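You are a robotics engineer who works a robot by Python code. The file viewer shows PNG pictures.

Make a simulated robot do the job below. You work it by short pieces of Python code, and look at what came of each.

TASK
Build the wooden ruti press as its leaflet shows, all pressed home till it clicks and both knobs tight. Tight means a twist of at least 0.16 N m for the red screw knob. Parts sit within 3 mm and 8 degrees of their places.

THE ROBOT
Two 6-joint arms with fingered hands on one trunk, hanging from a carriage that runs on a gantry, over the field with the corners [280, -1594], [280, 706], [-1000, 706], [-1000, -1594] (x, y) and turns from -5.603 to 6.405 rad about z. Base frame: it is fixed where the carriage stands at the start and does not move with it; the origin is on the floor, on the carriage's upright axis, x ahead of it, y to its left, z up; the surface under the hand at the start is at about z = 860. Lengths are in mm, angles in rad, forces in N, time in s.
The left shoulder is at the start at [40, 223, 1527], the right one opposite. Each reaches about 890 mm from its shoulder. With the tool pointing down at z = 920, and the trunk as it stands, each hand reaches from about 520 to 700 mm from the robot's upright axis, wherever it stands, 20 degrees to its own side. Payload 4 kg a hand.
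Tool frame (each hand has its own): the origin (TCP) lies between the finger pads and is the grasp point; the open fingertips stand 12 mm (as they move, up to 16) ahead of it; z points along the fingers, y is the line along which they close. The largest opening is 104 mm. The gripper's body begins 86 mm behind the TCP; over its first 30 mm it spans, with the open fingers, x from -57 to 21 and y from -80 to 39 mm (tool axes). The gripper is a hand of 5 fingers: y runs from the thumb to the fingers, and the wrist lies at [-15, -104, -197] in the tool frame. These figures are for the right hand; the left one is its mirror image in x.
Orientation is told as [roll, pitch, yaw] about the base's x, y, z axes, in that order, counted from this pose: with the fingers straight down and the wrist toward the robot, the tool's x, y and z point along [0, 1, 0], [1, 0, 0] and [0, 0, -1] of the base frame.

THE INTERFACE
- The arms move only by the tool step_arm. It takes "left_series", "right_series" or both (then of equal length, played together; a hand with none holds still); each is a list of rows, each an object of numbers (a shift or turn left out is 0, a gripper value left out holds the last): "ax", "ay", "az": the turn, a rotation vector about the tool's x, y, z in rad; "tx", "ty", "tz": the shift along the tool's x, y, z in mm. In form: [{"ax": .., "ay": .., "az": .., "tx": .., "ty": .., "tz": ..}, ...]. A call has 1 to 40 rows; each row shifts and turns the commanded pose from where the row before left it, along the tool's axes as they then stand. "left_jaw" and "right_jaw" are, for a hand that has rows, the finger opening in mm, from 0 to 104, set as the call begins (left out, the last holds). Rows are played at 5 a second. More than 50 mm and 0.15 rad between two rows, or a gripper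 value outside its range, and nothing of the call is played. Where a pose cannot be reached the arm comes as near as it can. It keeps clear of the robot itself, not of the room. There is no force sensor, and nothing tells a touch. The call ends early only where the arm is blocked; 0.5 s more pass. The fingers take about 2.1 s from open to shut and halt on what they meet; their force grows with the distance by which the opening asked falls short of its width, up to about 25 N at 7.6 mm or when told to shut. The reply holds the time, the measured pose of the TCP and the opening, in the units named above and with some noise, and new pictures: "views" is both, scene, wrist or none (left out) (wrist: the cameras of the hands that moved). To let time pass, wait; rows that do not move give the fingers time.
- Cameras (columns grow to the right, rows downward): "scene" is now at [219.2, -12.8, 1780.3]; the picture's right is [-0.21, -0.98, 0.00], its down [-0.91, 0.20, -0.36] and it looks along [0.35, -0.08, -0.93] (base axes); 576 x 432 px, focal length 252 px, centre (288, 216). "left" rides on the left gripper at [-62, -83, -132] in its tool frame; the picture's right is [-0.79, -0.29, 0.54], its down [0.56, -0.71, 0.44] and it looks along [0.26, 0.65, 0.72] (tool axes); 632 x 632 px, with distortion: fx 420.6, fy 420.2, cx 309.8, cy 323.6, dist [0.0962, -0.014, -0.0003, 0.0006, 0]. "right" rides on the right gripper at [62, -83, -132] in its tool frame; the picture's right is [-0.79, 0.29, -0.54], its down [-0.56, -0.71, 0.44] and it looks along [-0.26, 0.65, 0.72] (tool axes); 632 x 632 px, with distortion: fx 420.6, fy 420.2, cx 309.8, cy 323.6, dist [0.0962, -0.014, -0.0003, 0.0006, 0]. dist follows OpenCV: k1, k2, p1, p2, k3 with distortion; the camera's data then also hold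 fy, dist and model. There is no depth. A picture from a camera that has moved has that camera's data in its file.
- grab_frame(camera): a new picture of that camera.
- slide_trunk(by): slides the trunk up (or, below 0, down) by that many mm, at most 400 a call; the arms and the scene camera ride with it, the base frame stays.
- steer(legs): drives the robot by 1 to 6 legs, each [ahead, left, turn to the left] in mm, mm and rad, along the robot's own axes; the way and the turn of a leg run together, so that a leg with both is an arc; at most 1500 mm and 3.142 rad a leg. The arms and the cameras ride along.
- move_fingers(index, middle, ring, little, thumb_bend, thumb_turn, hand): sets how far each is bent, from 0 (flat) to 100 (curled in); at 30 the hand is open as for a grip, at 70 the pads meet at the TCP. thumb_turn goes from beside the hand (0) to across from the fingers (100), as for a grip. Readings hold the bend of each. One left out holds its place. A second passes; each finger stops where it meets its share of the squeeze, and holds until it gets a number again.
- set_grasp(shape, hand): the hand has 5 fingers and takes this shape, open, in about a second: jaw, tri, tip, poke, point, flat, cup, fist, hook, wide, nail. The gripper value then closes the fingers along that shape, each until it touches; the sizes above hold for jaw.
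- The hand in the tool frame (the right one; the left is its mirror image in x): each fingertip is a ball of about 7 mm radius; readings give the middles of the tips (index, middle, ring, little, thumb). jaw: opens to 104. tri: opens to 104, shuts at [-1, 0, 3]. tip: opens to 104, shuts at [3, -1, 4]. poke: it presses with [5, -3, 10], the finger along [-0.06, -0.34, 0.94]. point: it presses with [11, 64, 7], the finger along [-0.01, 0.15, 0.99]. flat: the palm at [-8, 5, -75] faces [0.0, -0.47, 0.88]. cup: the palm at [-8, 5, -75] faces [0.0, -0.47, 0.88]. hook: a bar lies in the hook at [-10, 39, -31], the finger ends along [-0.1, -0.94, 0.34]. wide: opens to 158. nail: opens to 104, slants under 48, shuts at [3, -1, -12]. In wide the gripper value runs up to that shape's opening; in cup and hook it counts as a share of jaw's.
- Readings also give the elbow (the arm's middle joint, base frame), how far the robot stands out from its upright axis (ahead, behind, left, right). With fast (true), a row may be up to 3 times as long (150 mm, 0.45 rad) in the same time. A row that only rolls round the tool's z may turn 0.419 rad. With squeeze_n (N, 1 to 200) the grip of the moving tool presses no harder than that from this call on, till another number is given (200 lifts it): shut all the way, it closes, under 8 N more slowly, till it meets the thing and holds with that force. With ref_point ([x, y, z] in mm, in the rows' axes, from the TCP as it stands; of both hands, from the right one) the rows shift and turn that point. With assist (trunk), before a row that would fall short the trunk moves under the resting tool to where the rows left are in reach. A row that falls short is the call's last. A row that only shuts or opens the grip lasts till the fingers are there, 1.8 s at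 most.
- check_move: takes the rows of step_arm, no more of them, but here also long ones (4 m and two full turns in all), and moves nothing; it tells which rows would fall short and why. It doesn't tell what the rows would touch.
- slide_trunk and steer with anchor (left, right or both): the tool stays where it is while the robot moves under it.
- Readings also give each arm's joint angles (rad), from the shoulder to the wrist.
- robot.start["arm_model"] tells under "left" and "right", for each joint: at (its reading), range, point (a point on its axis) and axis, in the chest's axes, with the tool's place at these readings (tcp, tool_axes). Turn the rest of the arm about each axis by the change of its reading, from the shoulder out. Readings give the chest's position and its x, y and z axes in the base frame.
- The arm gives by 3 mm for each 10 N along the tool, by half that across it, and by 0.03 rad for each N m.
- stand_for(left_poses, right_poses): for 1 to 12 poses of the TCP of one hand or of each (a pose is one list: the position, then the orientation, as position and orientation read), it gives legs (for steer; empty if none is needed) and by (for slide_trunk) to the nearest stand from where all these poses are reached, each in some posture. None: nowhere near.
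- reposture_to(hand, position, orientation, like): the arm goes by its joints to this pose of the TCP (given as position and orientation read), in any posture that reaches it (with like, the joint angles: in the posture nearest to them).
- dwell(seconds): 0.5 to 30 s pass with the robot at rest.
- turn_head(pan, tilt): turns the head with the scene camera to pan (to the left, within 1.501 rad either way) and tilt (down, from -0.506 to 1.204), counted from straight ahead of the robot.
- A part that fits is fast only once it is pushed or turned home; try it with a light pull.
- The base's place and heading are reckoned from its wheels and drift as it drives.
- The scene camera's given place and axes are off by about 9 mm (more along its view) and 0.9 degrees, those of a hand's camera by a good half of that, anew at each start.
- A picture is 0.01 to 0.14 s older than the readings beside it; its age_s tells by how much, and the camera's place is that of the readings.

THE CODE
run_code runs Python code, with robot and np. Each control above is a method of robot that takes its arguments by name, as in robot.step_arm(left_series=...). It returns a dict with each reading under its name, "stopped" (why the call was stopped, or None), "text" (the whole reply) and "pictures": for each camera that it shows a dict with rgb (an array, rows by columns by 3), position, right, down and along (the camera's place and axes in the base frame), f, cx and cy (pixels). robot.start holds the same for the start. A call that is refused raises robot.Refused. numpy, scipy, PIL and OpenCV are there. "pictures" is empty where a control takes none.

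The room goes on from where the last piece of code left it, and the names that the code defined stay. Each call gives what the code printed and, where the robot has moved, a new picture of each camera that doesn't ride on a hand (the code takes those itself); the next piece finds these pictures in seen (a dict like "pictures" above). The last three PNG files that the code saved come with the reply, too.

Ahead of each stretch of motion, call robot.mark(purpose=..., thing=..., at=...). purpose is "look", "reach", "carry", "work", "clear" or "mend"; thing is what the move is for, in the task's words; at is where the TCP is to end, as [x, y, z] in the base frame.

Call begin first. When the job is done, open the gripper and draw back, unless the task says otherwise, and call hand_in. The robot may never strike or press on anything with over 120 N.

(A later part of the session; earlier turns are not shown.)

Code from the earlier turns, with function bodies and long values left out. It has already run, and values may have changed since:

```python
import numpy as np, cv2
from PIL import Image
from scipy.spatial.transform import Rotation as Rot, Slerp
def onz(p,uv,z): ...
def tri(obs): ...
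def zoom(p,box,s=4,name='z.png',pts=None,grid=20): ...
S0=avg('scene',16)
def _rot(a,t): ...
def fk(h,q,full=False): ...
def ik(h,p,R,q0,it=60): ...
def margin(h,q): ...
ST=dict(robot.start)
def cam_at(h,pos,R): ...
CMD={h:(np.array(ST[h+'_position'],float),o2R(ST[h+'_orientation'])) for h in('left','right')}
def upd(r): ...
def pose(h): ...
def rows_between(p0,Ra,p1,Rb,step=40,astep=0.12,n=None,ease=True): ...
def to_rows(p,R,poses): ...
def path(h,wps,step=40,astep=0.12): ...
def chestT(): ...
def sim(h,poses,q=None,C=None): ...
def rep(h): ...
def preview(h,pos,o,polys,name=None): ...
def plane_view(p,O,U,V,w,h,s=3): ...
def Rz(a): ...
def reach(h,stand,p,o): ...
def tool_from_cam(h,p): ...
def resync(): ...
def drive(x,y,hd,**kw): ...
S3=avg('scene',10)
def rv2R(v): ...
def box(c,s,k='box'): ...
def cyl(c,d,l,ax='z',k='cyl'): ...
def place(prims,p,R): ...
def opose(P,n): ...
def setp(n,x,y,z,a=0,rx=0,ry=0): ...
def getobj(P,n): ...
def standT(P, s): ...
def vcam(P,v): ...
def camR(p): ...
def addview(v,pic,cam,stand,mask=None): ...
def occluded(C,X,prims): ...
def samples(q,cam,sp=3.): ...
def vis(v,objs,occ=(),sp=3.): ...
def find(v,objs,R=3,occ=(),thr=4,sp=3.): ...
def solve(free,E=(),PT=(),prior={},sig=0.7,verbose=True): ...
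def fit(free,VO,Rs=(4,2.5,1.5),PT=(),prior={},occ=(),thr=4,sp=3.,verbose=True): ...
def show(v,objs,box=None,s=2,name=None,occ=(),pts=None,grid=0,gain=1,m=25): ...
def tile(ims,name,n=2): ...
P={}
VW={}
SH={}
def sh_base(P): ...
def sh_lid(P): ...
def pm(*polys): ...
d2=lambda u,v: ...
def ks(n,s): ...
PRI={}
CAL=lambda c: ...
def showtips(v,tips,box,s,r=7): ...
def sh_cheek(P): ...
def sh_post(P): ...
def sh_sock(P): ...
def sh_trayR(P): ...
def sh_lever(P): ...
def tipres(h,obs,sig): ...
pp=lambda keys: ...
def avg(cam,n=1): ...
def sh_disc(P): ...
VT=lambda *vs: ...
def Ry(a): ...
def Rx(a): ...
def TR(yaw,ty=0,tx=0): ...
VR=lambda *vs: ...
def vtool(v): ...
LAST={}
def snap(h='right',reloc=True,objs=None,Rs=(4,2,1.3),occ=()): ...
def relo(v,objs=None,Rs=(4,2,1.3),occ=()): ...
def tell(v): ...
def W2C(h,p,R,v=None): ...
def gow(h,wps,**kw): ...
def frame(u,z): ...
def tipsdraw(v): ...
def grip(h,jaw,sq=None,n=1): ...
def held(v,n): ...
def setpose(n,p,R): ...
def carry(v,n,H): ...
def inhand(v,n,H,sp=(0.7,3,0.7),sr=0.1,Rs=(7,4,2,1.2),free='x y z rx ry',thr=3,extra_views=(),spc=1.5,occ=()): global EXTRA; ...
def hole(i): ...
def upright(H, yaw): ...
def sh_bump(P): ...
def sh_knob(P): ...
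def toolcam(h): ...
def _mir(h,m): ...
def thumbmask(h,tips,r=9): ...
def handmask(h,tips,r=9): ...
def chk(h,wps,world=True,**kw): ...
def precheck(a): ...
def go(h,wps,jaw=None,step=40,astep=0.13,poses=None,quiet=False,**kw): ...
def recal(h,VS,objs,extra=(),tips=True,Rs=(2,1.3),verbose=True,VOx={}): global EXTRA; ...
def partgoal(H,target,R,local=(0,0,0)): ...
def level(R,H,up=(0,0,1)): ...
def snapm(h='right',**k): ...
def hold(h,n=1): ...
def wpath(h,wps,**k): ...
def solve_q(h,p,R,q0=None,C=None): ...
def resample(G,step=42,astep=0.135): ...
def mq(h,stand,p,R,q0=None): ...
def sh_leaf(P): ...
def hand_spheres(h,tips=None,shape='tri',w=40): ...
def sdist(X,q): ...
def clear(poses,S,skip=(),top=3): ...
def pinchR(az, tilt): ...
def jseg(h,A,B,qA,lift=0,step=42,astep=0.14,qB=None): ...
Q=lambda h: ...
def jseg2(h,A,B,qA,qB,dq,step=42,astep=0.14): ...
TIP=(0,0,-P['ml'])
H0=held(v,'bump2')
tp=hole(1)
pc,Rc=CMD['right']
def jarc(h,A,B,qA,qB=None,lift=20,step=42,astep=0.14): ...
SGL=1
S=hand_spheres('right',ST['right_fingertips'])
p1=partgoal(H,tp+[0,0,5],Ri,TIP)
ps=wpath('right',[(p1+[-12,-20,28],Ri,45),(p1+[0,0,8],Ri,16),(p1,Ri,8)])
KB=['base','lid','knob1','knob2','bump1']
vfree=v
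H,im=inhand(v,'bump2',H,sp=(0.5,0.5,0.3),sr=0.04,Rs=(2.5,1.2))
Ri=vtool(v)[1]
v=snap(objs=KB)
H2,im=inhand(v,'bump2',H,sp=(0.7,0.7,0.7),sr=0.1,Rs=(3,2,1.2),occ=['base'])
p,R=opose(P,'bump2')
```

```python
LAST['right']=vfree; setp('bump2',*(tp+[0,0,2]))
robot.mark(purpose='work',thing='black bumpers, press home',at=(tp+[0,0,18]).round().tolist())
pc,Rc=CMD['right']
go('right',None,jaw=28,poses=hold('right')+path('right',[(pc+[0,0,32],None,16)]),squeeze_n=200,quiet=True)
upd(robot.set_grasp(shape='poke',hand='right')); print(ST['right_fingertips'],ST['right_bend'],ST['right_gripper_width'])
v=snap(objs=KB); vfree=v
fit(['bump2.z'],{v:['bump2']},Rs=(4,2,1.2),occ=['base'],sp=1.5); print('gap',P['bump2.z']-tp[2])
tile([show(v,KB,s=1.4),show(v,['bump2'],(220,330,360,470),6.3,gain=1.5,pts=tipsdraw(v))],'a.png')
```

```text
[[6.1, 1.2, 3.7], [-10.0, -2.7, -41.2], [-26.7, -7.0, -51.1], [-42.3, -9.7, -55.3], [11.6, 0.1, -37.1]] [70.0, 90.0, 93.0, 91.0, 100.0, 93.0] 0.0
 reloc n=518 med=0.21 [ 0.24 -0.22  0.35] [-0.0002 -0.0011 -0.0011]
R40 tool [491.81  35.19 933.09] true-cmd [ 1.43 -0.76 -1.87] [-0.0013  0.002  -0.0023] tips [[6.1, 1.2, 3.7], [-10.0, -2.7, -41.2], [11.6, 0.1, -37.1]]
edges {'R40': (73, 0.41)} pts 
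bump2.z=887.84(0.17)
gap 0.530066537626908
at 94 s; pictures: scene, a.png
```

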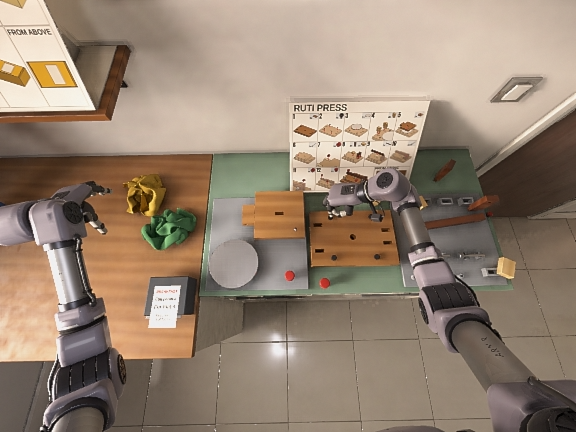

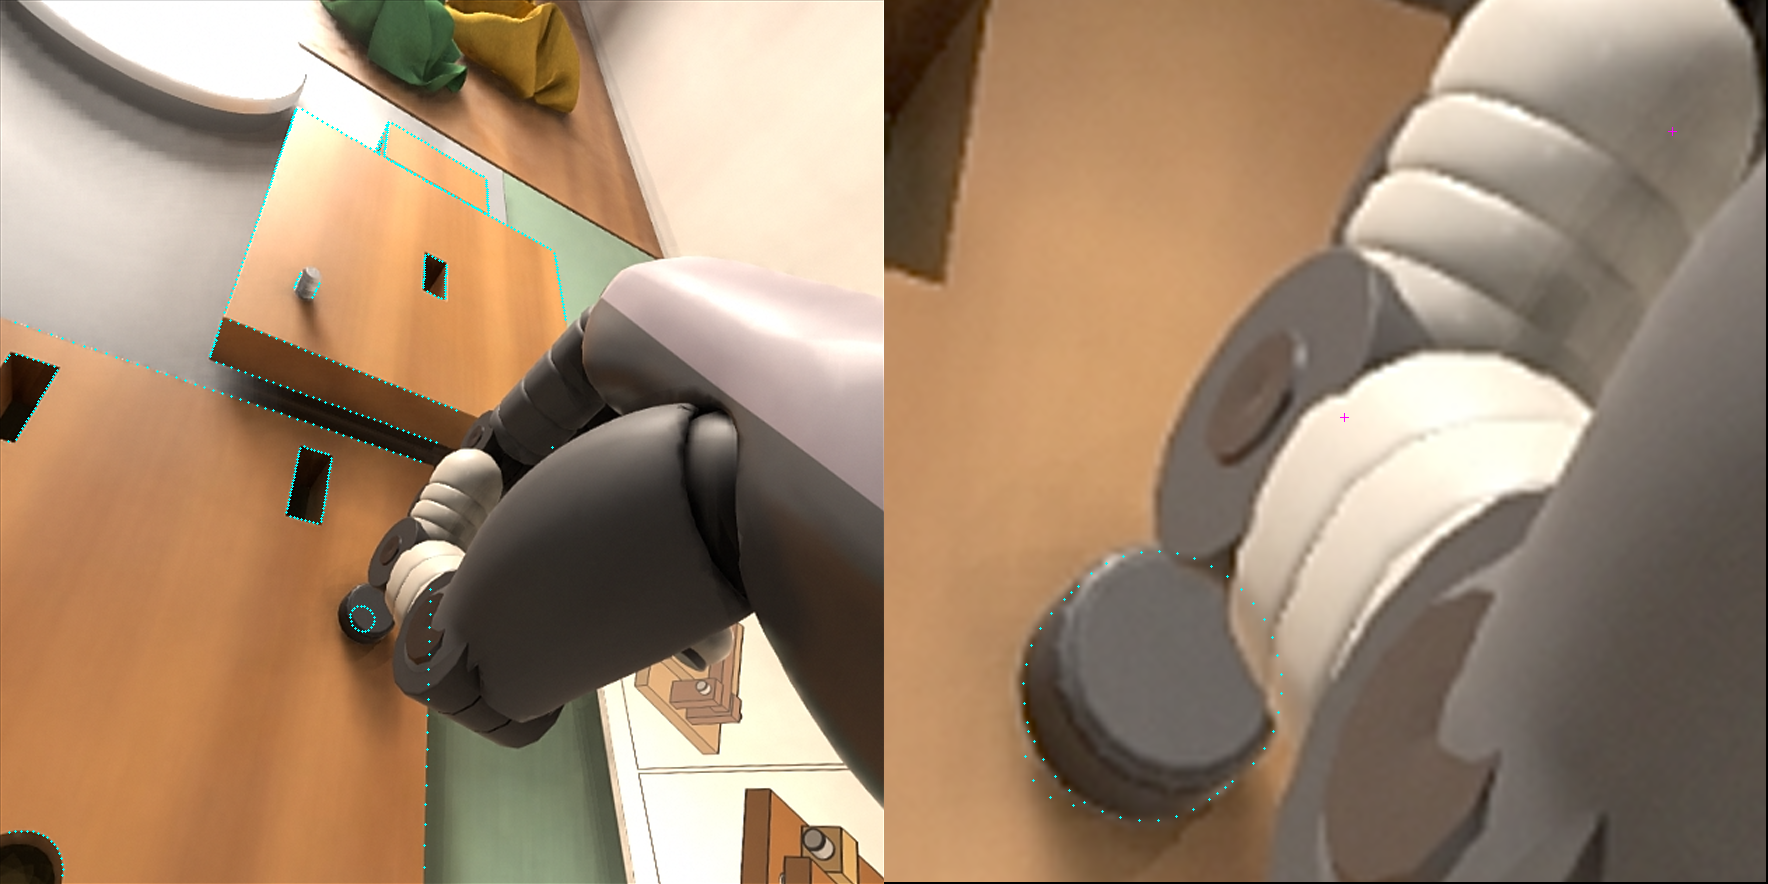

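```python
PK=np.array([5.5,-1,10.]); Rp=TR(1.3)
def press_info(h,target,off=PK,objs=None):
    v=snap(h,objs=objs or KB); pt,Rt=vtool(v); print('  contact point rel. target',(pt+Rt@off-target).round(1),'index',VW[v]['tips'][0]); return v
top=hole(1)+[0,0,8]
gow('right',[(top+[0,0,6]-Rp@PK,Rp,12),(top+[0,0,-5.5]-Rp@PK,Rp,3)])
v=press_info('right',top)
LAST['right']=vfree
top=hole(3)+[0,0,8]
ps=wpath('right',[(hole(1)+[0,0,22]-Rp@PK,Rp,20),(top+[0,10,16]-Rp@PK,Rp,45),(top+[0,0,6]-Rp@PK,Rp,14)])
print(clear(ps,hand_spheres('right',ST['right_fingertips']),['bump2','bump4']))
go('right',None,poses=ps)
v=snap(objs=KB); vfree=v
fit(['bump2.z'],{v:['bump2']},Rs=(3,1.2),occ=['base'],sp=1.5); print('gap',P['bump2.z']-tp[2])
show(v,['bump2'],'auto',700,'a.png',gain=1.4,occ=['base']);
```

```text
right pos [494.7  38.2 905.6] ori [ 0.007 -0.007  1.301] d [0.2 1.7 3.9] da [ 0.007  0.007 -0.001] w 0.0 t 96.0 chest [-38.6, 152.1, 1456.9]
 reloc n=565 med=0.24 [-0.11  0.04  0.47] [ 0.0007  0.0007 -0.0023]
R41 tool [496.88  38.72 905.42] true-cmd [2.41 2.26 3.74] [ 0.0082  0.0077 -0.0021] tips [[5.3, -3.4, 2.1], [-10.1, -3.8, -47.1], [6.1, -3.0, -41.2]]
  contact point rel. target [0.9 3.1 0.2] index [ 5.3 -3.4  2.1]
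[(16.6, 'base', 10, 5), (34.9, 'cheek1', 2, 5), (43.9, 'env0', 10, 5)]
right pos [ 496.4 -104.1  913. ] ori [ 0.007 -0.002  1.304] d [ 2.2 -0.6 -0.2] da [0.002 0.008 0.002] w 0.0 t 97.7 chest [-38.8, 151.8, 1456.8]
 reloc n=568 med=0.23 [ 0.87 -0.94 -0.36] [ 0.001  -0.0016  0.0002]
R42 tool [ 495.85 -104.35  912.27] true-cmd [ 1.67 -0.8  -0.91] [ 0.0026  0.0072 -0.0013] tips [[5.4, -1.5, 2.9], [-10.1, -3.8, -47.1], [6.1, -3.0, -41.2]]
edges {'R42': (57, 0.26)} pts 
bump2.z=886.88(0.14)
gap -0.4233449254664947
at 98 s; pictures: scene, a.png
```

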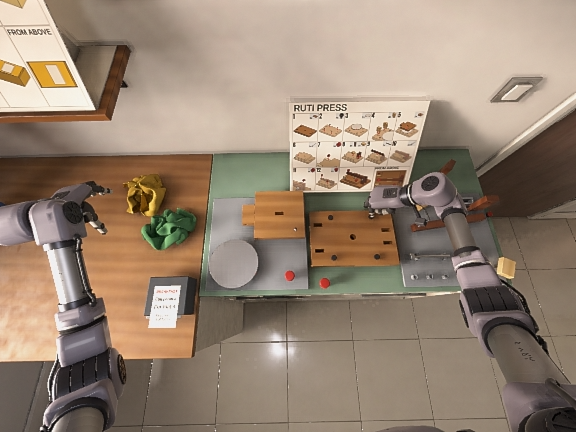

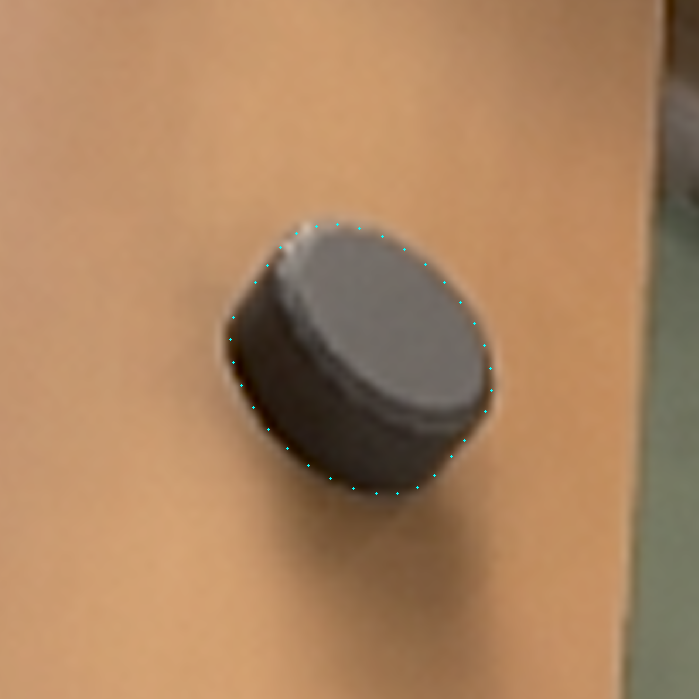

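```python
setp('bump2',*hole(1)); PK=np.array([5.3,-2.5,10.])
gow('right',[(top+[0,0,-5.5]-Rp@PK,Rp,3)])
v=press_info('right',top); LAST['right']=vfree
top=hole(4)+[0,0,8]
gow('right',[(hole(3)+[0,0,22]-Rp@PK,Rp,20),(top+[10,0,16]-Rp@PK,Rp,45),(top+[0,0,6]-Rp@PK,Rp,14)])
v=snap(objs=KB); vfree=v
gow('right',[(top+[0,0,-5.5]-Rp@PK,Rp,3)])
v=press_info('right',top); LAST['right']=vfree
robot.mark(purpose='clear',thing='black bumpers',at=[340,-200,980])
gow('right',[(hole(4)+[0,-5,30]-Rp@PK,Rp,25),(hole(4)+[30,-100,75]-Rp@PK,TR(1.2),45)])
v=snap(objs=KB+['bump2'])
for n,i in(('bump1',2),('bump2',1),('bump3',4),('bump4',3)):
    setp(n,*hole(i))
    try: fit([n+'.z'],{v:[n]},Rs=(3,1.2),occ=['base'],sp=1.5,verbose=False); print(n,'gap',round(P[n+'.z']-hole(i)[2],2))
    except Exception as e: print(n,'not seen')
    setp(n,*hole(i))
show(v,['base','bump1','bump2','bump3','bump4'],s=2,name='a.png');
```

```text
right pos [495.7 -99.7 905.6] ori [-0.002 -0.002  1.303] d [1.5 2.3 4.9] da [0.004 0.005 0.002] w 0.0 t 99.1 chest [-38.6, 151.9, 1456.9]
 reloc n=535 med=0.25 [ 0.34 -0.31 -0.16] [-0.0006 -0.0008  0.0002]
R43 tool [ 496.51 -100.12  905.08] true-cmd [2.35 1.89 4.36] [0.0046 0.0047 0.0003] tips [[5.3, -4.0, 2.2], [-10.1, -3.8, -47.1], [6.1, -3.0, -41.2]]
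  contact point rel. target [ 0.9  4.2 -0.2] index [ 5.3 -4.   2.2]
right pos [ 355.  -101.9  911.3] ori [-0.008  0.005  1.301] d [ 0.8 -0.2 -0.9] da [-0.004  0.001 -0.   ] w 0.0 t 100.8 chest [-38.7, 151.8, 1456.8]
 reloc n=745 med=0.18 [-1.05  0.25  0.75] [0.0019 0.0007 0.0006]
R44 tool [ 355.94 -100.84  911.12] true-cmd [ 1.78  0.88 -1.1 ] [-0.0024  0.0026 -0.0003] tips [[4.6, -0.4, 2.7], [-10.1, -3.8, -47.1], [6.1, -3.0, -41.2]]
right pos [ 355.4 -103.1  905.5] ori [ 0.005 -0.002  1.306] d [1.4 0.3 4.6] da [0.001 0.007 0.006] w 0.0 t 102.1 chest [-38.8, 151.8, 1456.9]
 reloc n=753 med=0.19 [ 0.58 -0.87  0.15] [ 0.0002  0.001  -0.0008]
R45 tool [ 355.49 -101.3   905.53] true-cmd [1.45 2.11 4.62] [0.0029 0.0095 0.0031] tips [[5.1, -2.1, 2.1], [-10.1, -3.8, -47.1], [6.2, -3.9, -40.9]]
  contact point rel. target [-0.2  2.8  0.3] index [ 5.1 -2.1  2.1]
right pos [ 385.  -202.6  974.2] ori [0.003 0.    1.198] d [1.  0.8 0.8] da [-0.001  0.005 -0.002] w 0.0 t 103.6 chest [-38.9, 151.9, 1456.7]
 reloc n=813 med=0.16 [-0.33 -1.26  0.35] [ 0.0007 -0.0005 -0.0014]
R46 tool [ 384.88 -203.17  973.72] true-cmd [0.83 0.23 0.31] [-0.0014  0.0059 -0.0053] tips [[5.4, -0.1, 3.2], [-10.1, -3.8, -47.1], [5.7, -3.5, -40.7]]
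bump1 gap -0.27
bump2 gap -0.27
bump3 gap -0.39
bump4 not seen
at 104 s; pictures: scene, a.png
```

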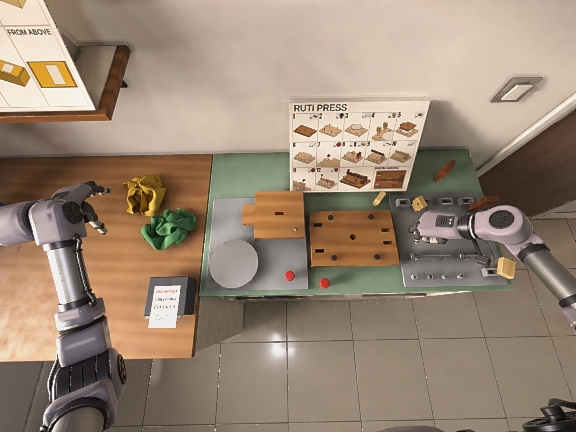

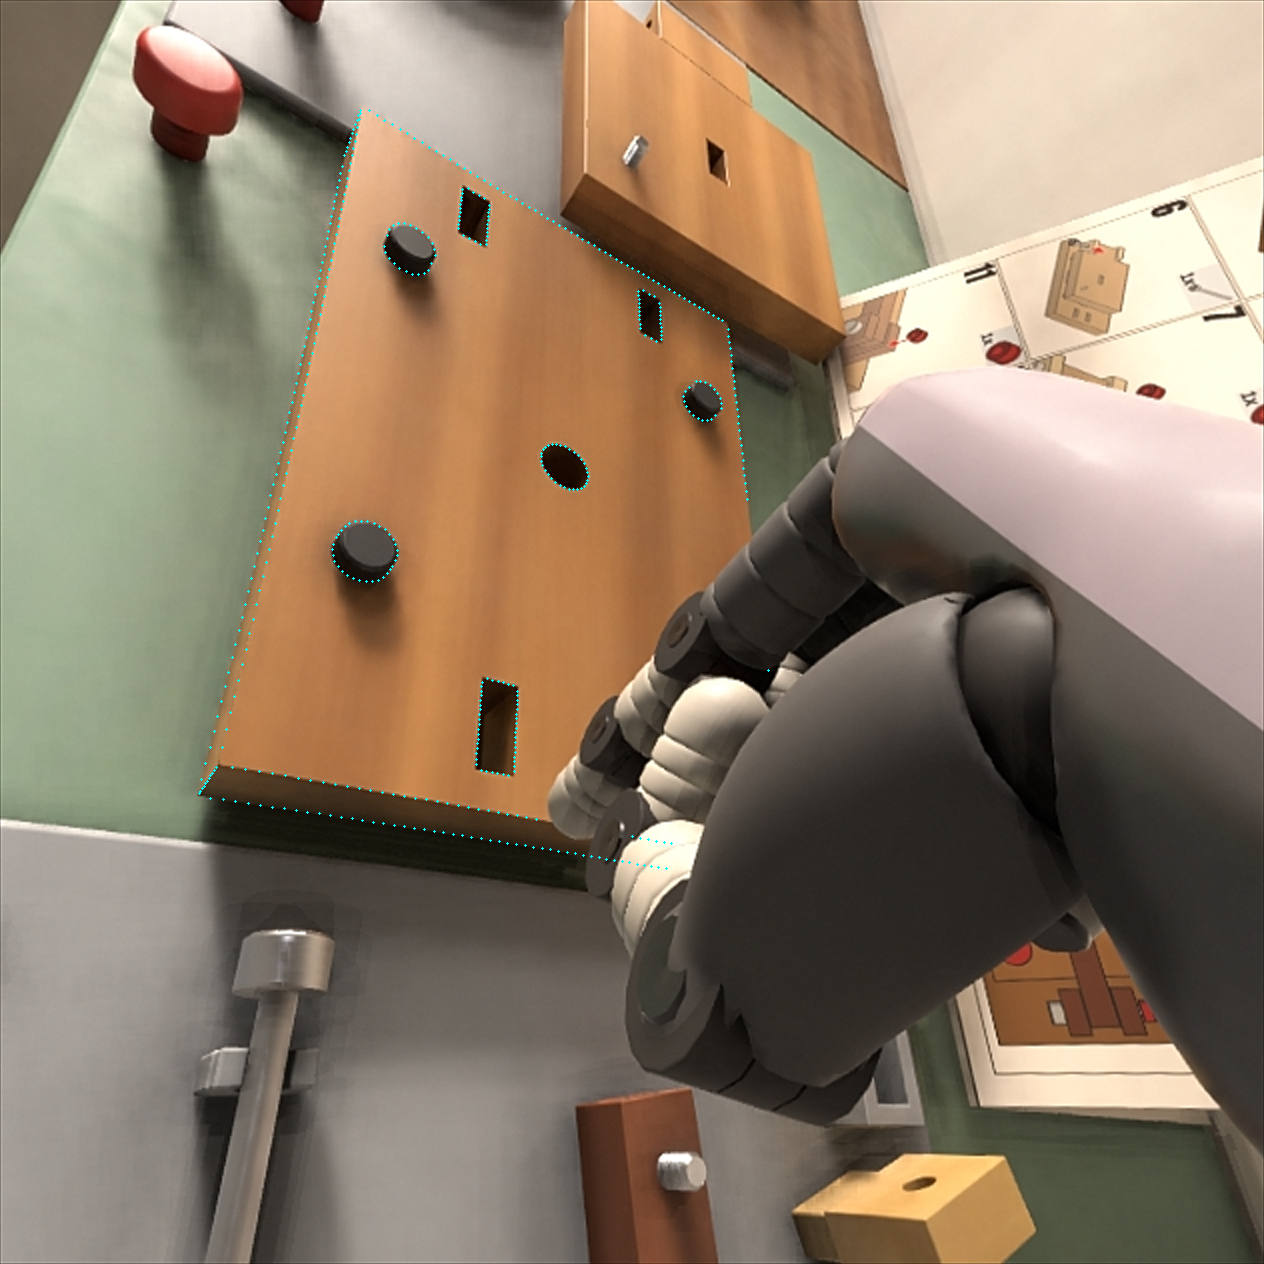

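```python
def TRh(h,yaw,ty=0,tx=0): return TR(yaw,ty if h=='right' else -ty,tx)
def mq(h,stand,p,R,q0=None,full=False):
    x,y,hd,cz=stand; q=solve_q(h,p,R,q0 if q0 is not None else np.array([0,0.5,0,1.8,0.4,-1,0]),(np.array([x,y,cz]),Rz(hd)))
    if full: return None if q is None else q.round(2).tolist()
    return '  -  ' if q is None else '%.2f/%.1f'%(margin(h,q),q[5])
for st in[(-50,-200,0,1457),(-50,-250,0,1457),(-70,-170,-0.15,1457),(-90,-200,-0.1,1457),(-90,-150,-0.2,1457)]:
    print(st)
    for nm,xy,yaws,zs in(('disc',(340,364),(0,-0.5,-1),(870,960)),('lid',(505,214),(0,),(875,960)),('board',(420,-34),(0,-0.5,-1),(880,960)),('knob1',(271,71),(-0.5,-1.2),(890,)),('knob2',(295,182),(-0.5,-1.2),(895,))):
        print('  ',nm,[(yaw,[mq('left',st,(*xy,z),TR(yaw)) for z in zs]) for yaw in yaws])
```

```text
(-50, -200, 0, 1457)
   disc [(0, ['0.96/-0.6', '0.74/-0.6']), (-0.5, ['1.10/-0.9', '0.91/-0.8']), (-1, ['0.63/-1.3', '0.72/-1.3'])]
   lid [(0, ['0.69/-0.8', '0.76/-1.0'])]
   board [(0, ['0.12/-0.9', '0.05/-1.1']), (-0.5, ['0.26/-1.0', '0.22/-1.3']), (-1, ['0.37/-1.3', '0.35/-1.5'])]
   knob1 [(-0.5, ['0.51/-1.0']), (-1.2, ['0.61/-1.3'])]
   knob2 [(-0.5, ['0.65/-0.8']), (-1.2, ['0.79/-1.2'])]
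(-50, -250, 0, 1457)
   disc [(0, ['1.06/-0.6', '0.80/-0.5']), (-0.5, ['0.74/-1.0', '1.05/-0.9']), (-1, ['  -  ', '0.58/-1.4'])]
   lid [(0, ['0.78/-0.8', '0.86/-1.0'])]
   board [(0, ['0.25/-0.9', '0.21/-1.2']), (-0.5, ['0.39/-1.1', '0.39/-1.3']), (-1, ['0.49/-1.3', '0.51/-1.5'])]
   knob1 [(-0.5, ['0.55/-0.9']), (-1.2, ['0.67/-1.2'])]
   knob2 [(-0.5, ['0.73/-0.7']), (-1.2, ['0.79/-1.2'])]
(-70, -170, -0.15, 1457)
   disc [(0, ['0.72/-0.4', '0.33/-0.2']), (-0.5, ['0.85/-0.6', '0.46/-0.3']), (-1, ['0.87/-1.1', '0.83/-1.0'])]
   lid [(0, ['0.79/-0.8', '0.89/-1.0'])]
   board [(0, ['0.19/-0.9', '0.14/-1.1']), (-0.5, ['0.33/-1.0', '0.31/-1.3']), (-1, ['0.45/-1.2', '0.46/-1.4'])]
   knob1 [(-0.5, ['0.48/-0.9']), (-1.2, ['0.55/-1.1'])]
   knob2 [(-0.5, ['0.58/-0.6']), (-1.2, ['0.75/-1.0'])]
(-90, -200, -0.1, 1457)
   disc [(0, ['0.93/-0.5', '0.66/-0.5']), (-0.5, ['1.00/-0.8', '0.85/-0.7']), (-1, ['  -  ', '0.76/-1.2'])]
   lid [(0, ['0.78/-0.7', '0.86/-1.0'])]
   board [(0, ['0.24/-0.9', '0.20/-1.1']), (-0.5, ['0.37/-1.0', '0.36/-1.3']), (-1, ['0.48/-1.2', '0.49/-1.4'])]
   knob1 [(-0.5, ['0.55/-0.9']), (-1.2, ['0.65/-1.2'])]
   knob2 [(-0.5, ['0.70/-0.7']), (-1.2, ['0.88/-1.1'])]
(-90, -150, -0.2, 1457)
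   disc [(0, ['0.69/-0.4', '0.29/-0.2']), (-0.5, ['0.80/-0.6', '0.38/-0.2']), (-1, ['0.93/-1.1', '0.76/-0.9'])]
   lid [(0, ['0.80/-0.8', '0.90/-1.0'])]
   board [(0, ['0.21/-0.9', '0.15/-1.1']), (-0.5, ['0.34/-1.0', '0.32/-1.2']), (-1, ['0.46/-1.2', '0.47/-1.4'])]
   knob1 [(-0.5, ['0.50/-0.9']), (-1.2, ['0.56/-1.1'])]
   knob2 [(-0.5, ['0.59/-0.6']), (-1.2, ['0.74/-0.9'])]
at 104 s; pictures: none, as the robot has not moved
```

```python
def drive_clear(x,y,hd,dz=0):
    x0,y0,h0=ST['robot x, y, heading']; out={}
    for h in('left','right'):
        p,R=pose(h); ps=[]
        for s in np.linspace(0,1,25):
            Rr=Rz((hd-h0)*s); ps.append((Rr@(p-[x0,y0,0])+[x0+(x-x0)*s,y0+(y-y0)*s,dz*s],Rr@R))
        out[h]=(clear(ps,hand_spheres(h,ST[h+'_fingertips']),top=2),ps[-1][0].round())
    return out
dc=drive_clear(-60,-250,0); print(dc); assert min(dc[h][0][0][0] for h in dc)>25
robot.mark(purpose='reach',thing='metal disc',at=[340,364,870])
drive(-60,-250,0); CUR='st2'
vl=snap('left',reloc=False); vr=snap('right',reloc=False); vs=snap('scene')
tile([show(vl,['base','lid','leaf','disc'],s=1.4),show(vr,['trayR','lever','block','post2','base'],s=1.4)],'a.png')
```

```text
{'left': ([(102.8, 'leaf', 11, 24), (152.2, 'lid', 14, 24)], array([ 532.,  178., 1074.])), 'right': ([(47.8, 'block', 10, 14), (70.8, 'env9', 10, 5)], array([ 286., -679.,  974.]))}
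None [-58.8, -246.0, -0.007] [-61.3, -245.3, 1456.8]
L47 tool [ 533.9   178.24 1073.82] true-cmd [ 1.6  -0.46  0.42] [-0.0009  0.0025 -0.0007] tips [[-11.3, 57.9, 3.4], [9.7, 59.3, 3.8], [0.5, -59.0, 2.5]]
R48 tool [ 283.77 -677.35  973.18] true-cmd [ 1.27  1.15 -0.62] [ 0.0015 -0.0004 -0.0005] tips [[5.4, -0.1, 3.2], [-10.1, -3.8, -47.1], [5.7, -3.5, -40.7]]
at 106 s; pictures: scene, a.png
```

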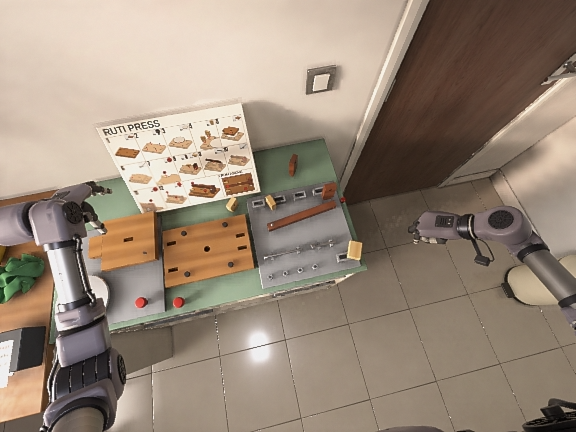

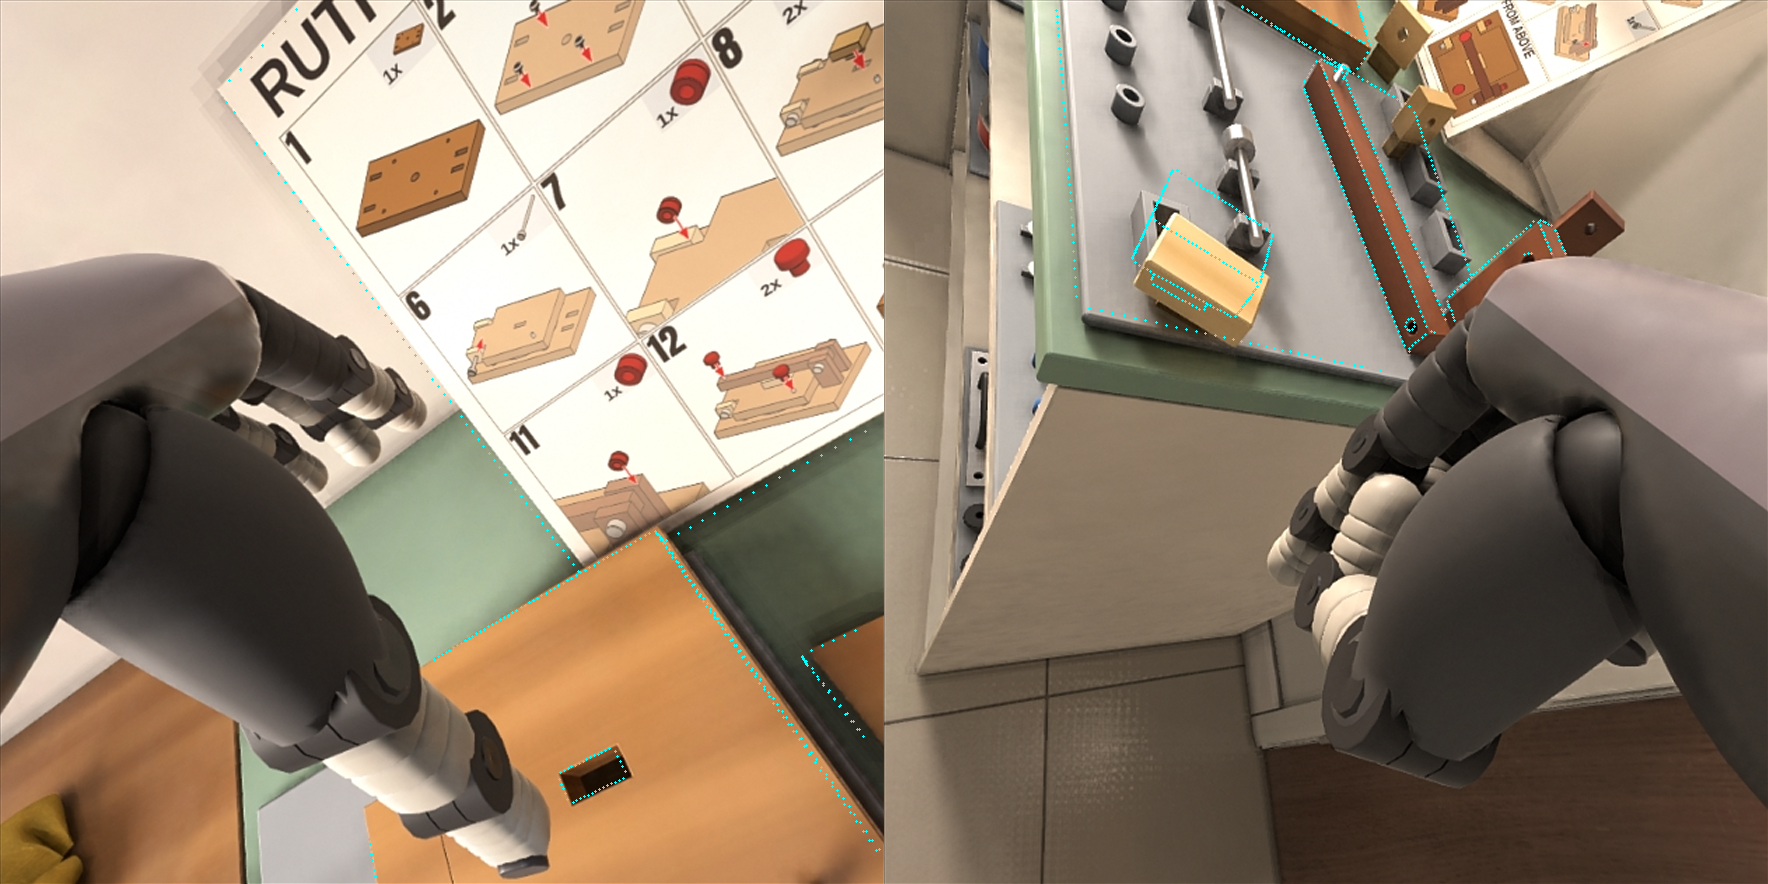

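```python
KR=['trayR','lever','post2','post1','base','cheek1','cheek2','sock3','sock4']
fit(ks('st2','x y a')+VT(vr)+VR(vr),{vr:KR,vs:['base','lever','cheek1']},Rs=(3,1.5),prior=PRI)
def sh_pin(L):
    # origin under the head, axis +z towards the head (as the bumper)
    return lambda P:[cyl((0,0,P['ih']/2),P['id'],P['ih'],k='scyl',f=0.8),cyl((0,0,-P[L]/2+1),P['is'],P[L]+2,k='scyl',f=0.8)]
SH.update(pinL=sh_pin('iL'),pinS=sh_pin('iS')); P.update(ih=10,id=16,iL=122,iS=76); P['is']=8
tile([zoom(VW[vr]['pic'],(140,0,300,160),5,None,grid=10),zoom(VW[vr]['pic'],(150,110,310,270),5,None,grid=10),zoom(VW[vr]['pic'],(370,60,530,220),5,None,grid=10),zoom(VW['R46']['pic'],(60,452,240,632),4.44,None,grid=10)],'a.png')
zoom(VW[vl]['pic'],(380,30,632,400),3.5,'b.png',grid=0);
```

```text
edges {'R48': (695, 0.27), 'S49': (302, 0.17)} pts 
st2.x=-0.87(0.29)  st2.y=0.09(0.32)  st2.a=-0.0013(0.0009)  R48.t0=-0.20(0.48)  R48.t1=0.65(0.42)  R48.t2=0.81(0.37)  R48.r0=0.0006(0.0005)  R48.r1=0.0001(0.0008)  R48.r2=0.0001(0.0009)
at 106 s; pictures: a.png, b.png
```

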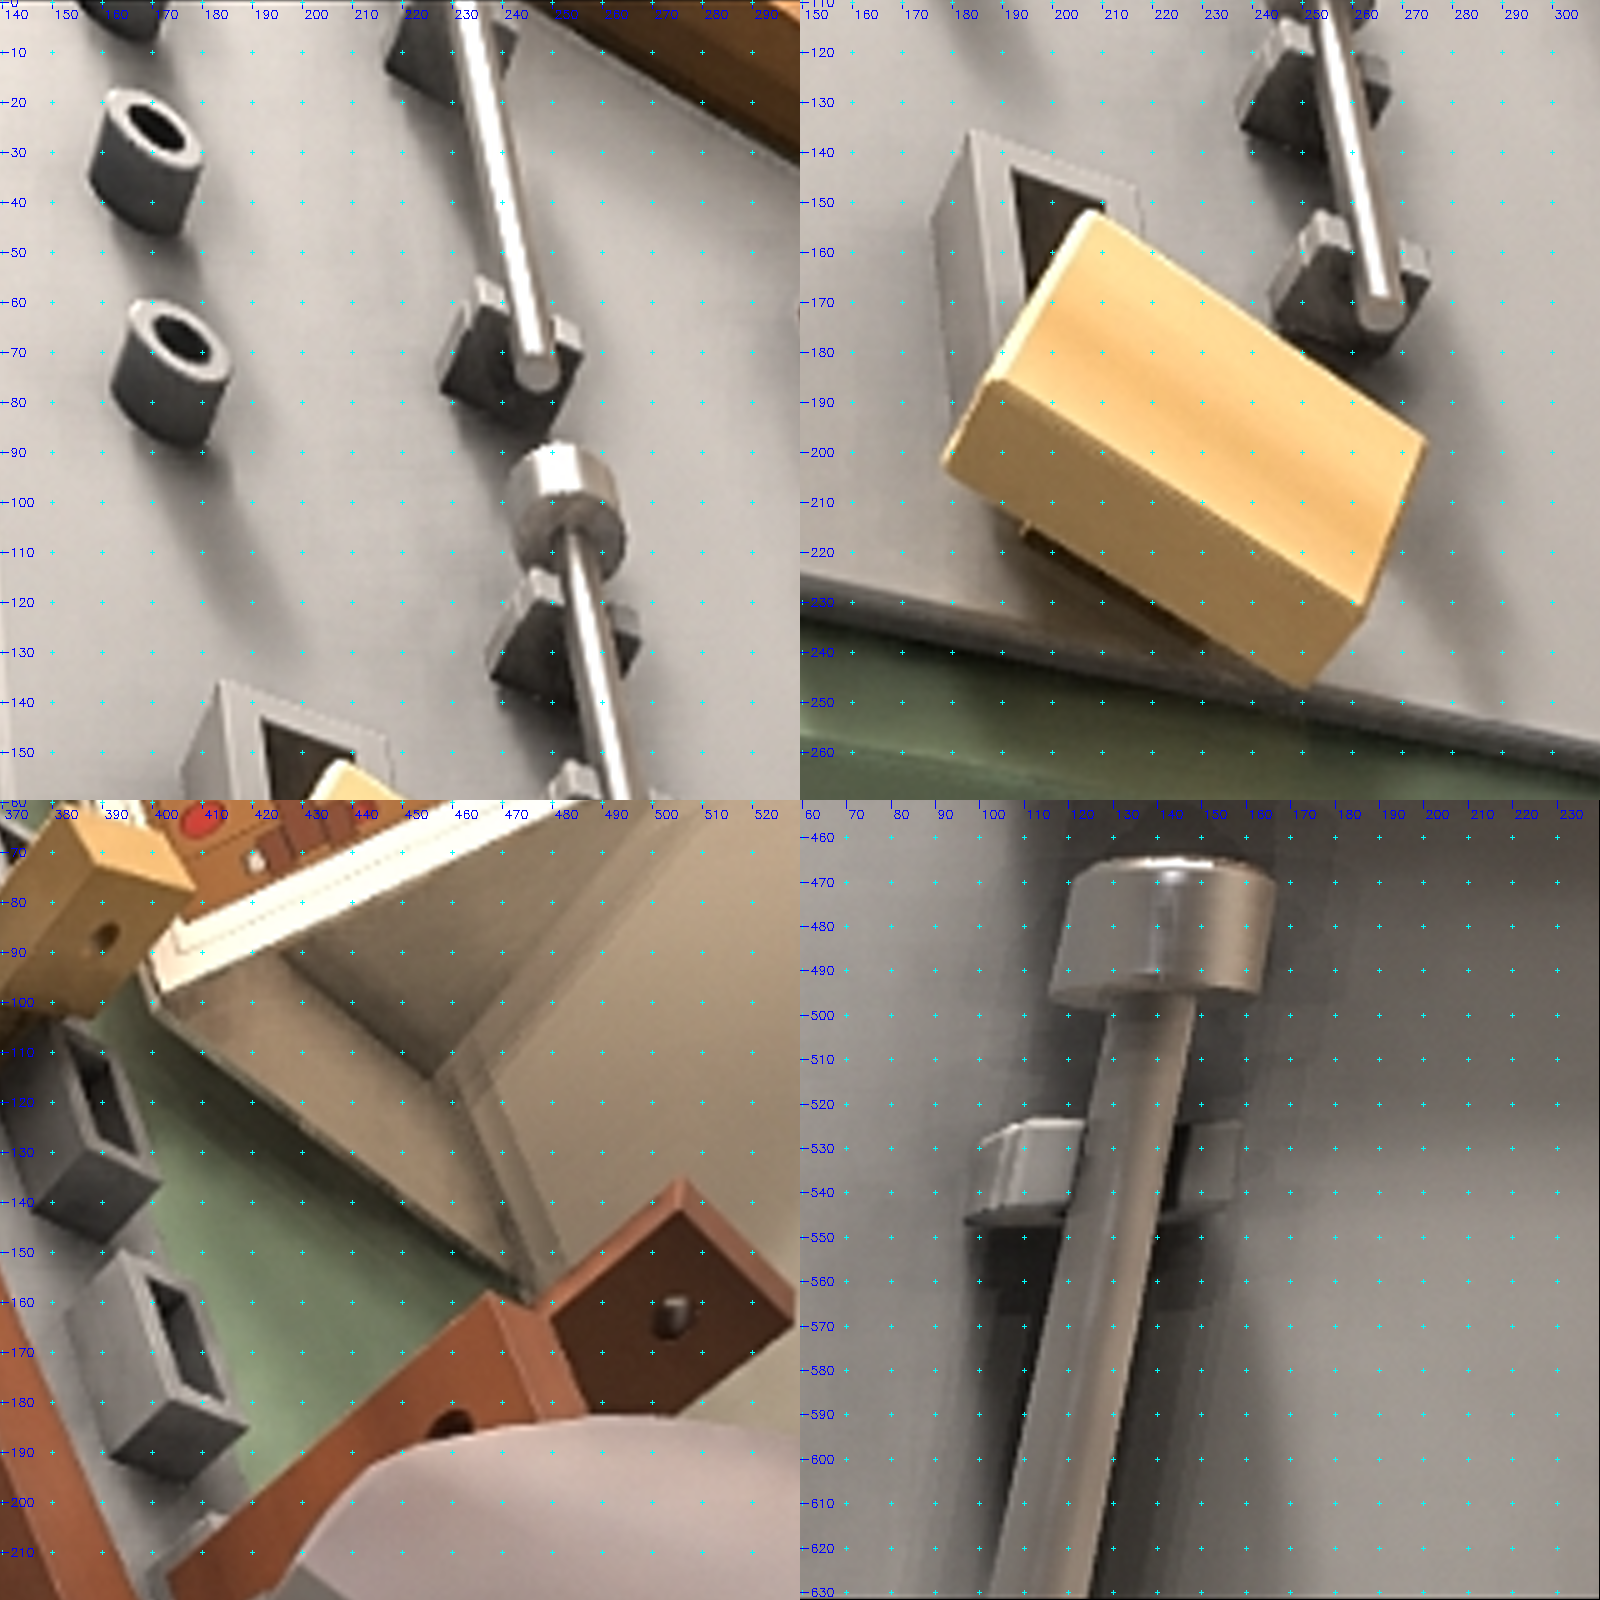

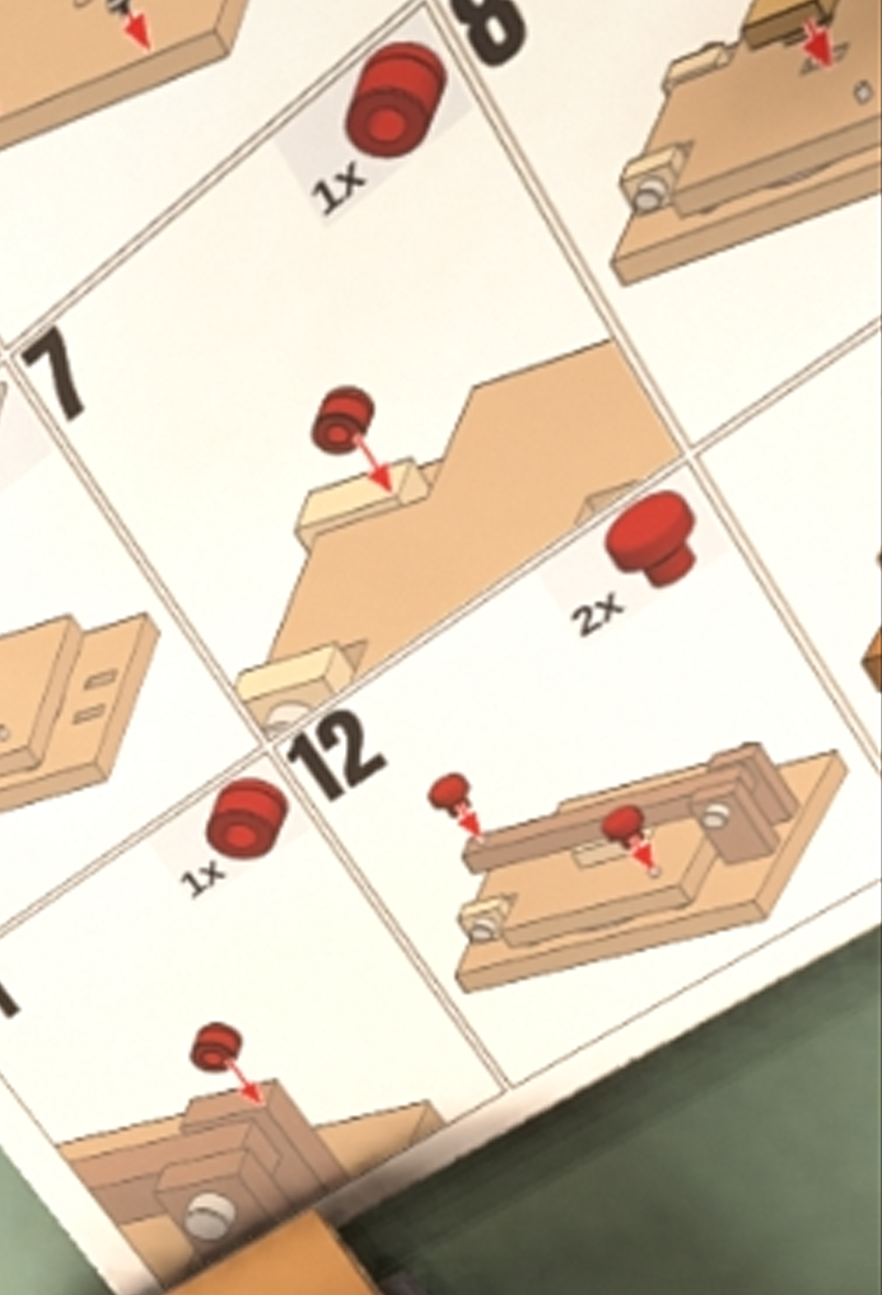

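```python
upd(robot.set_grasp(shape='wide',hand='left')); print(ST['left_fingertips'],ST['left_bend'],ST['left_gripper_width'])
LAST['left']=vl
Rd=TR(-0.15)
go('left',[((340,358,960),Rd)])
print(ST['left_fingertips'],ST['left_bend'],ST['left_gripper_width'])
vl2=snap('left',reloc=False)
show(vl2,['base','lid','disc','knob2'],s=2,name='a.png');
```

```text
[[-14.0, 84.4, -15.3], [10.1, 84.2, -14.1], [33.7, 82.1, -15.8], [59.5, 74.9, -34.5], [-0.2, -84.0, -14.3]] [12.0, 15.0, 13.0, 0.0, 0.0, 96.0] 153.7
left pos [339.9 358.4 960.3] ori [ 0.003 -0.003 -0.147] d [-0.1  0.4  0.3] da [ 0.003 -0.003  0.003] w 156.6 t 109.3 chest [-61.3, -245.7, 1456.8]
[[-13.7, 85.4, -17.8], [10.3, 86.4, -16.5], [33.9, 85.4, -19.3], [59.5, 78.0, -40.2], [0.4, -84.9, -15.2]] [12.0, 14.0, 11.0, 0.0, 0.0, 96.0] 156.6
L50 tool [342.92 357.72 961.06] true-cmd [ 2.92 -0.28  1.06] [ 0.002  -0.005   0.0018] tips [[-13.7, 85.4, -17.8], [10.3, 86.4, -16.5], [0.4, -84.9, -15.2]]
at 109 s; pictures: scene, a.png
```

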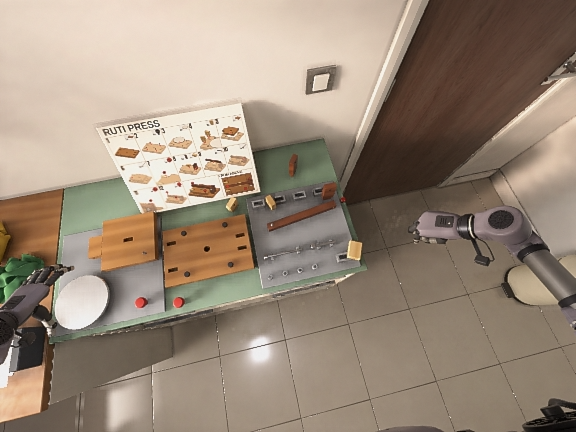

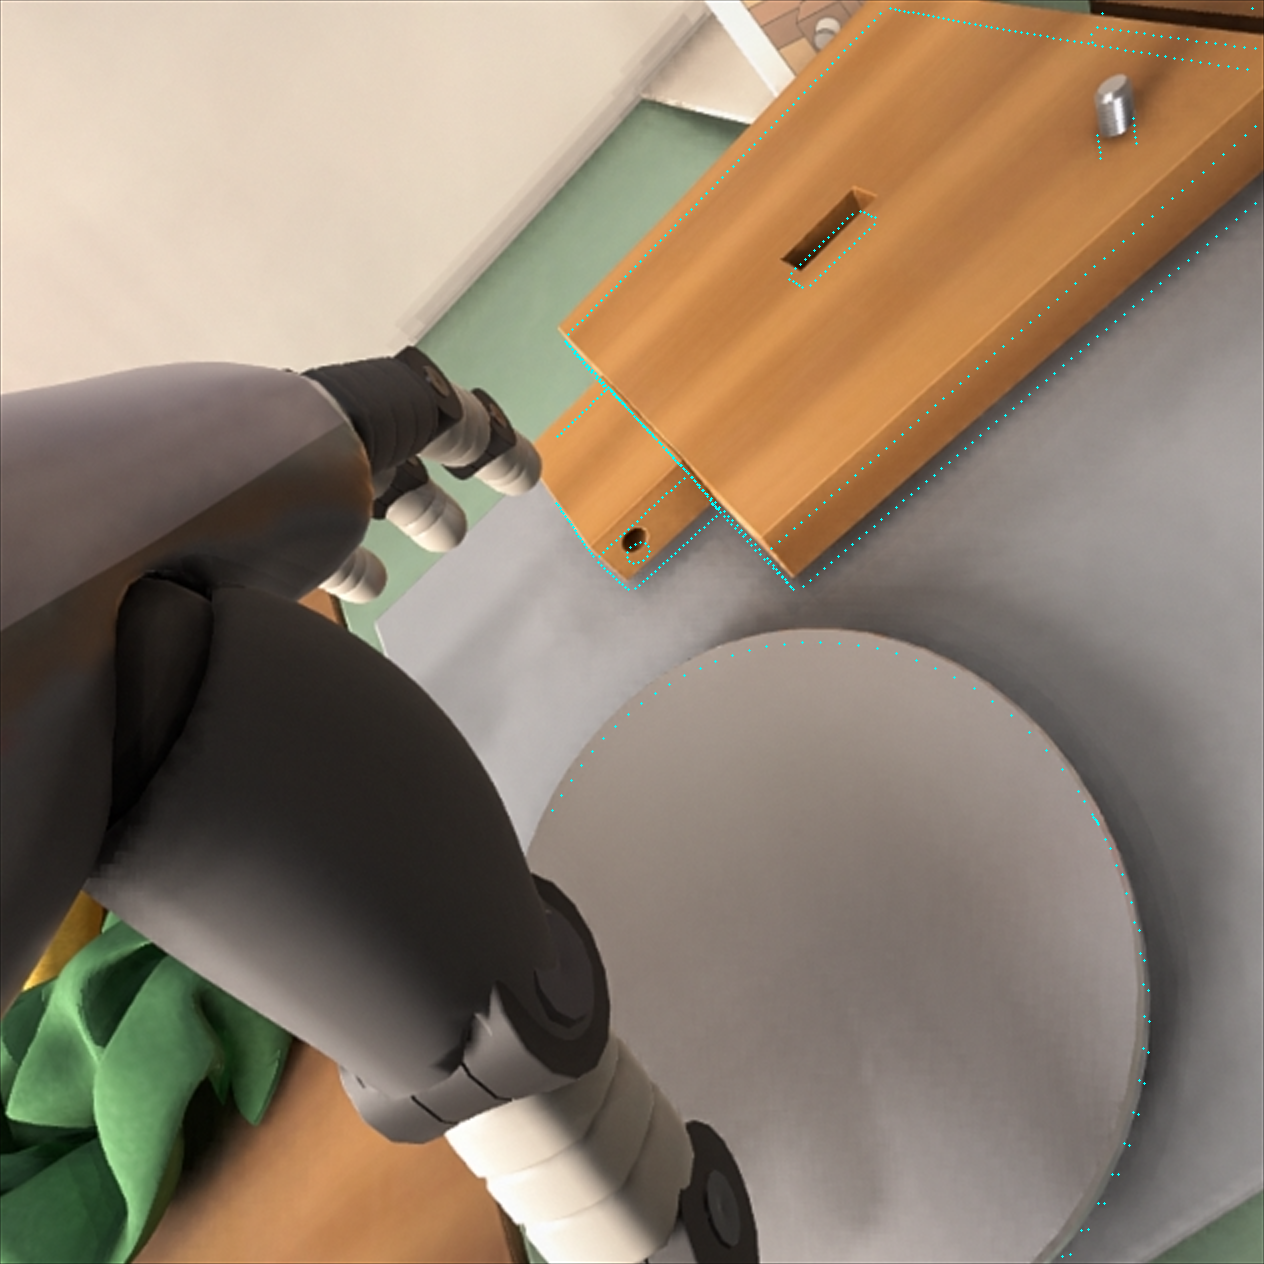

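```python
PTl=[(vl2,'lid',0,(1,1,1),d2(558,328)),(vl2,'lid',0,(-1,1,1),d2(764,533)),(vl2,'lid',0,(-1,1,-1),d2(795,577)),(vl2,'lid',2,(1,1,1),d2(780,259)),(vl2,'lid',2,(-1,-1,1),d2(877,195)),(vl2,'lid',4,(0,0,-1),d2(635,539)),
 (vl,'lid',0,(1,-1,1),(657/1.4,527/1.4)),(vl,'base',0,(1,1,1),(808/1.4,652/1.4)),(vl,'lid',2,(1,1,1),(558/1.4,773/1.4))]
solve(CAL('left'),PT=PTl,prior=PRI)
fit(CAL('left')+VT(vl,vl2)+VR(vl,vl2)+ks('disc','x y z')+['dd','dt'],{vl:['lid','base'],vl2:['lid','disc','base'],'R4':['disc'],'R5':['disc'],'R9':['disc'],'R29':['disc'],'R38':['disc'],'R35':['disc']},Rs=(3,2,1.3),prior=PRI,occ=['knob2'])
c3=vcam(P,'S3'); c4=vcam(P,vs)
tile([zoom(S3,(125,190,245,340),6,None,grid=10),zoom(VW[vs]['pic'],(0,240,120,390),6,None,grid=10),zoom(S0,(70,240,190,390),6,None,grid=10)],'a.png',3)
```

```text
edges {} pts [0.7 2.4 0.5 2.2 1.1 1.1 2.6 1.7 1. ]
left.t0=2.44(1.24)  left.t1=6.03(1.16)  left.t2=7.38(0.64)  left.r0=0.0089(0.0035)  left.r1=-0.0030(0.0043)  left.r2=0.0033(0.0021)
edges {'L50': (522, 0.17), 'R38': (47, 0.29), 'R35': (78, 0.42), 'R4': (93, 0.25), 'R9': (101, 0.36), 'R5': (47, 0.17), 'L47': (223, 0.35), 'R29': (115, 0.4)} pts 
left.t0=2.91(0.67)  left.t1=3.08(0.66)  left.t2=4.59(0.60)  left.r0=0.0012(0.0017)  left.r1=-0.0061(0.0017)  left.r2=0.0093(0.0014)  L47.t0=0.74(0.64)  L47.t1=-0.40(0.62)  L47.t2=-0.19(0.61)  L50.t0=-0.67(0.63)  L50.t1=0.54(0.62)  L50.t2=-0.14(0.61)  L47.r0=0.0014(0.0015)  L47.r1=-0.0010(0.0016)  L47.r2=-0.0006(0.0014)  L50.r0=-0.0007(0.0015)  L50.r1=0.0010(0.0016)  L50.r2=0.0003(0.0014)  disc.x=340.97(0.10)  disc.y=364.67(0.19)  disc.z=888.54(0.08)  dd=160.82(0.23)  dt=7.35(0.10)
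at 109 s; pictures: none, as the robot has not moved
```

```python
tile([zoom(S3,(125,190,245,340),5,None,grid=10),zoom(VW[vs]['pic'],(0,240,120,390),5,None,grid=10),zoom(S0,(70,240,190,390),5,None,grid=10)],'a.png',3)
```

```text
at 109 s; pictures: a.png
```

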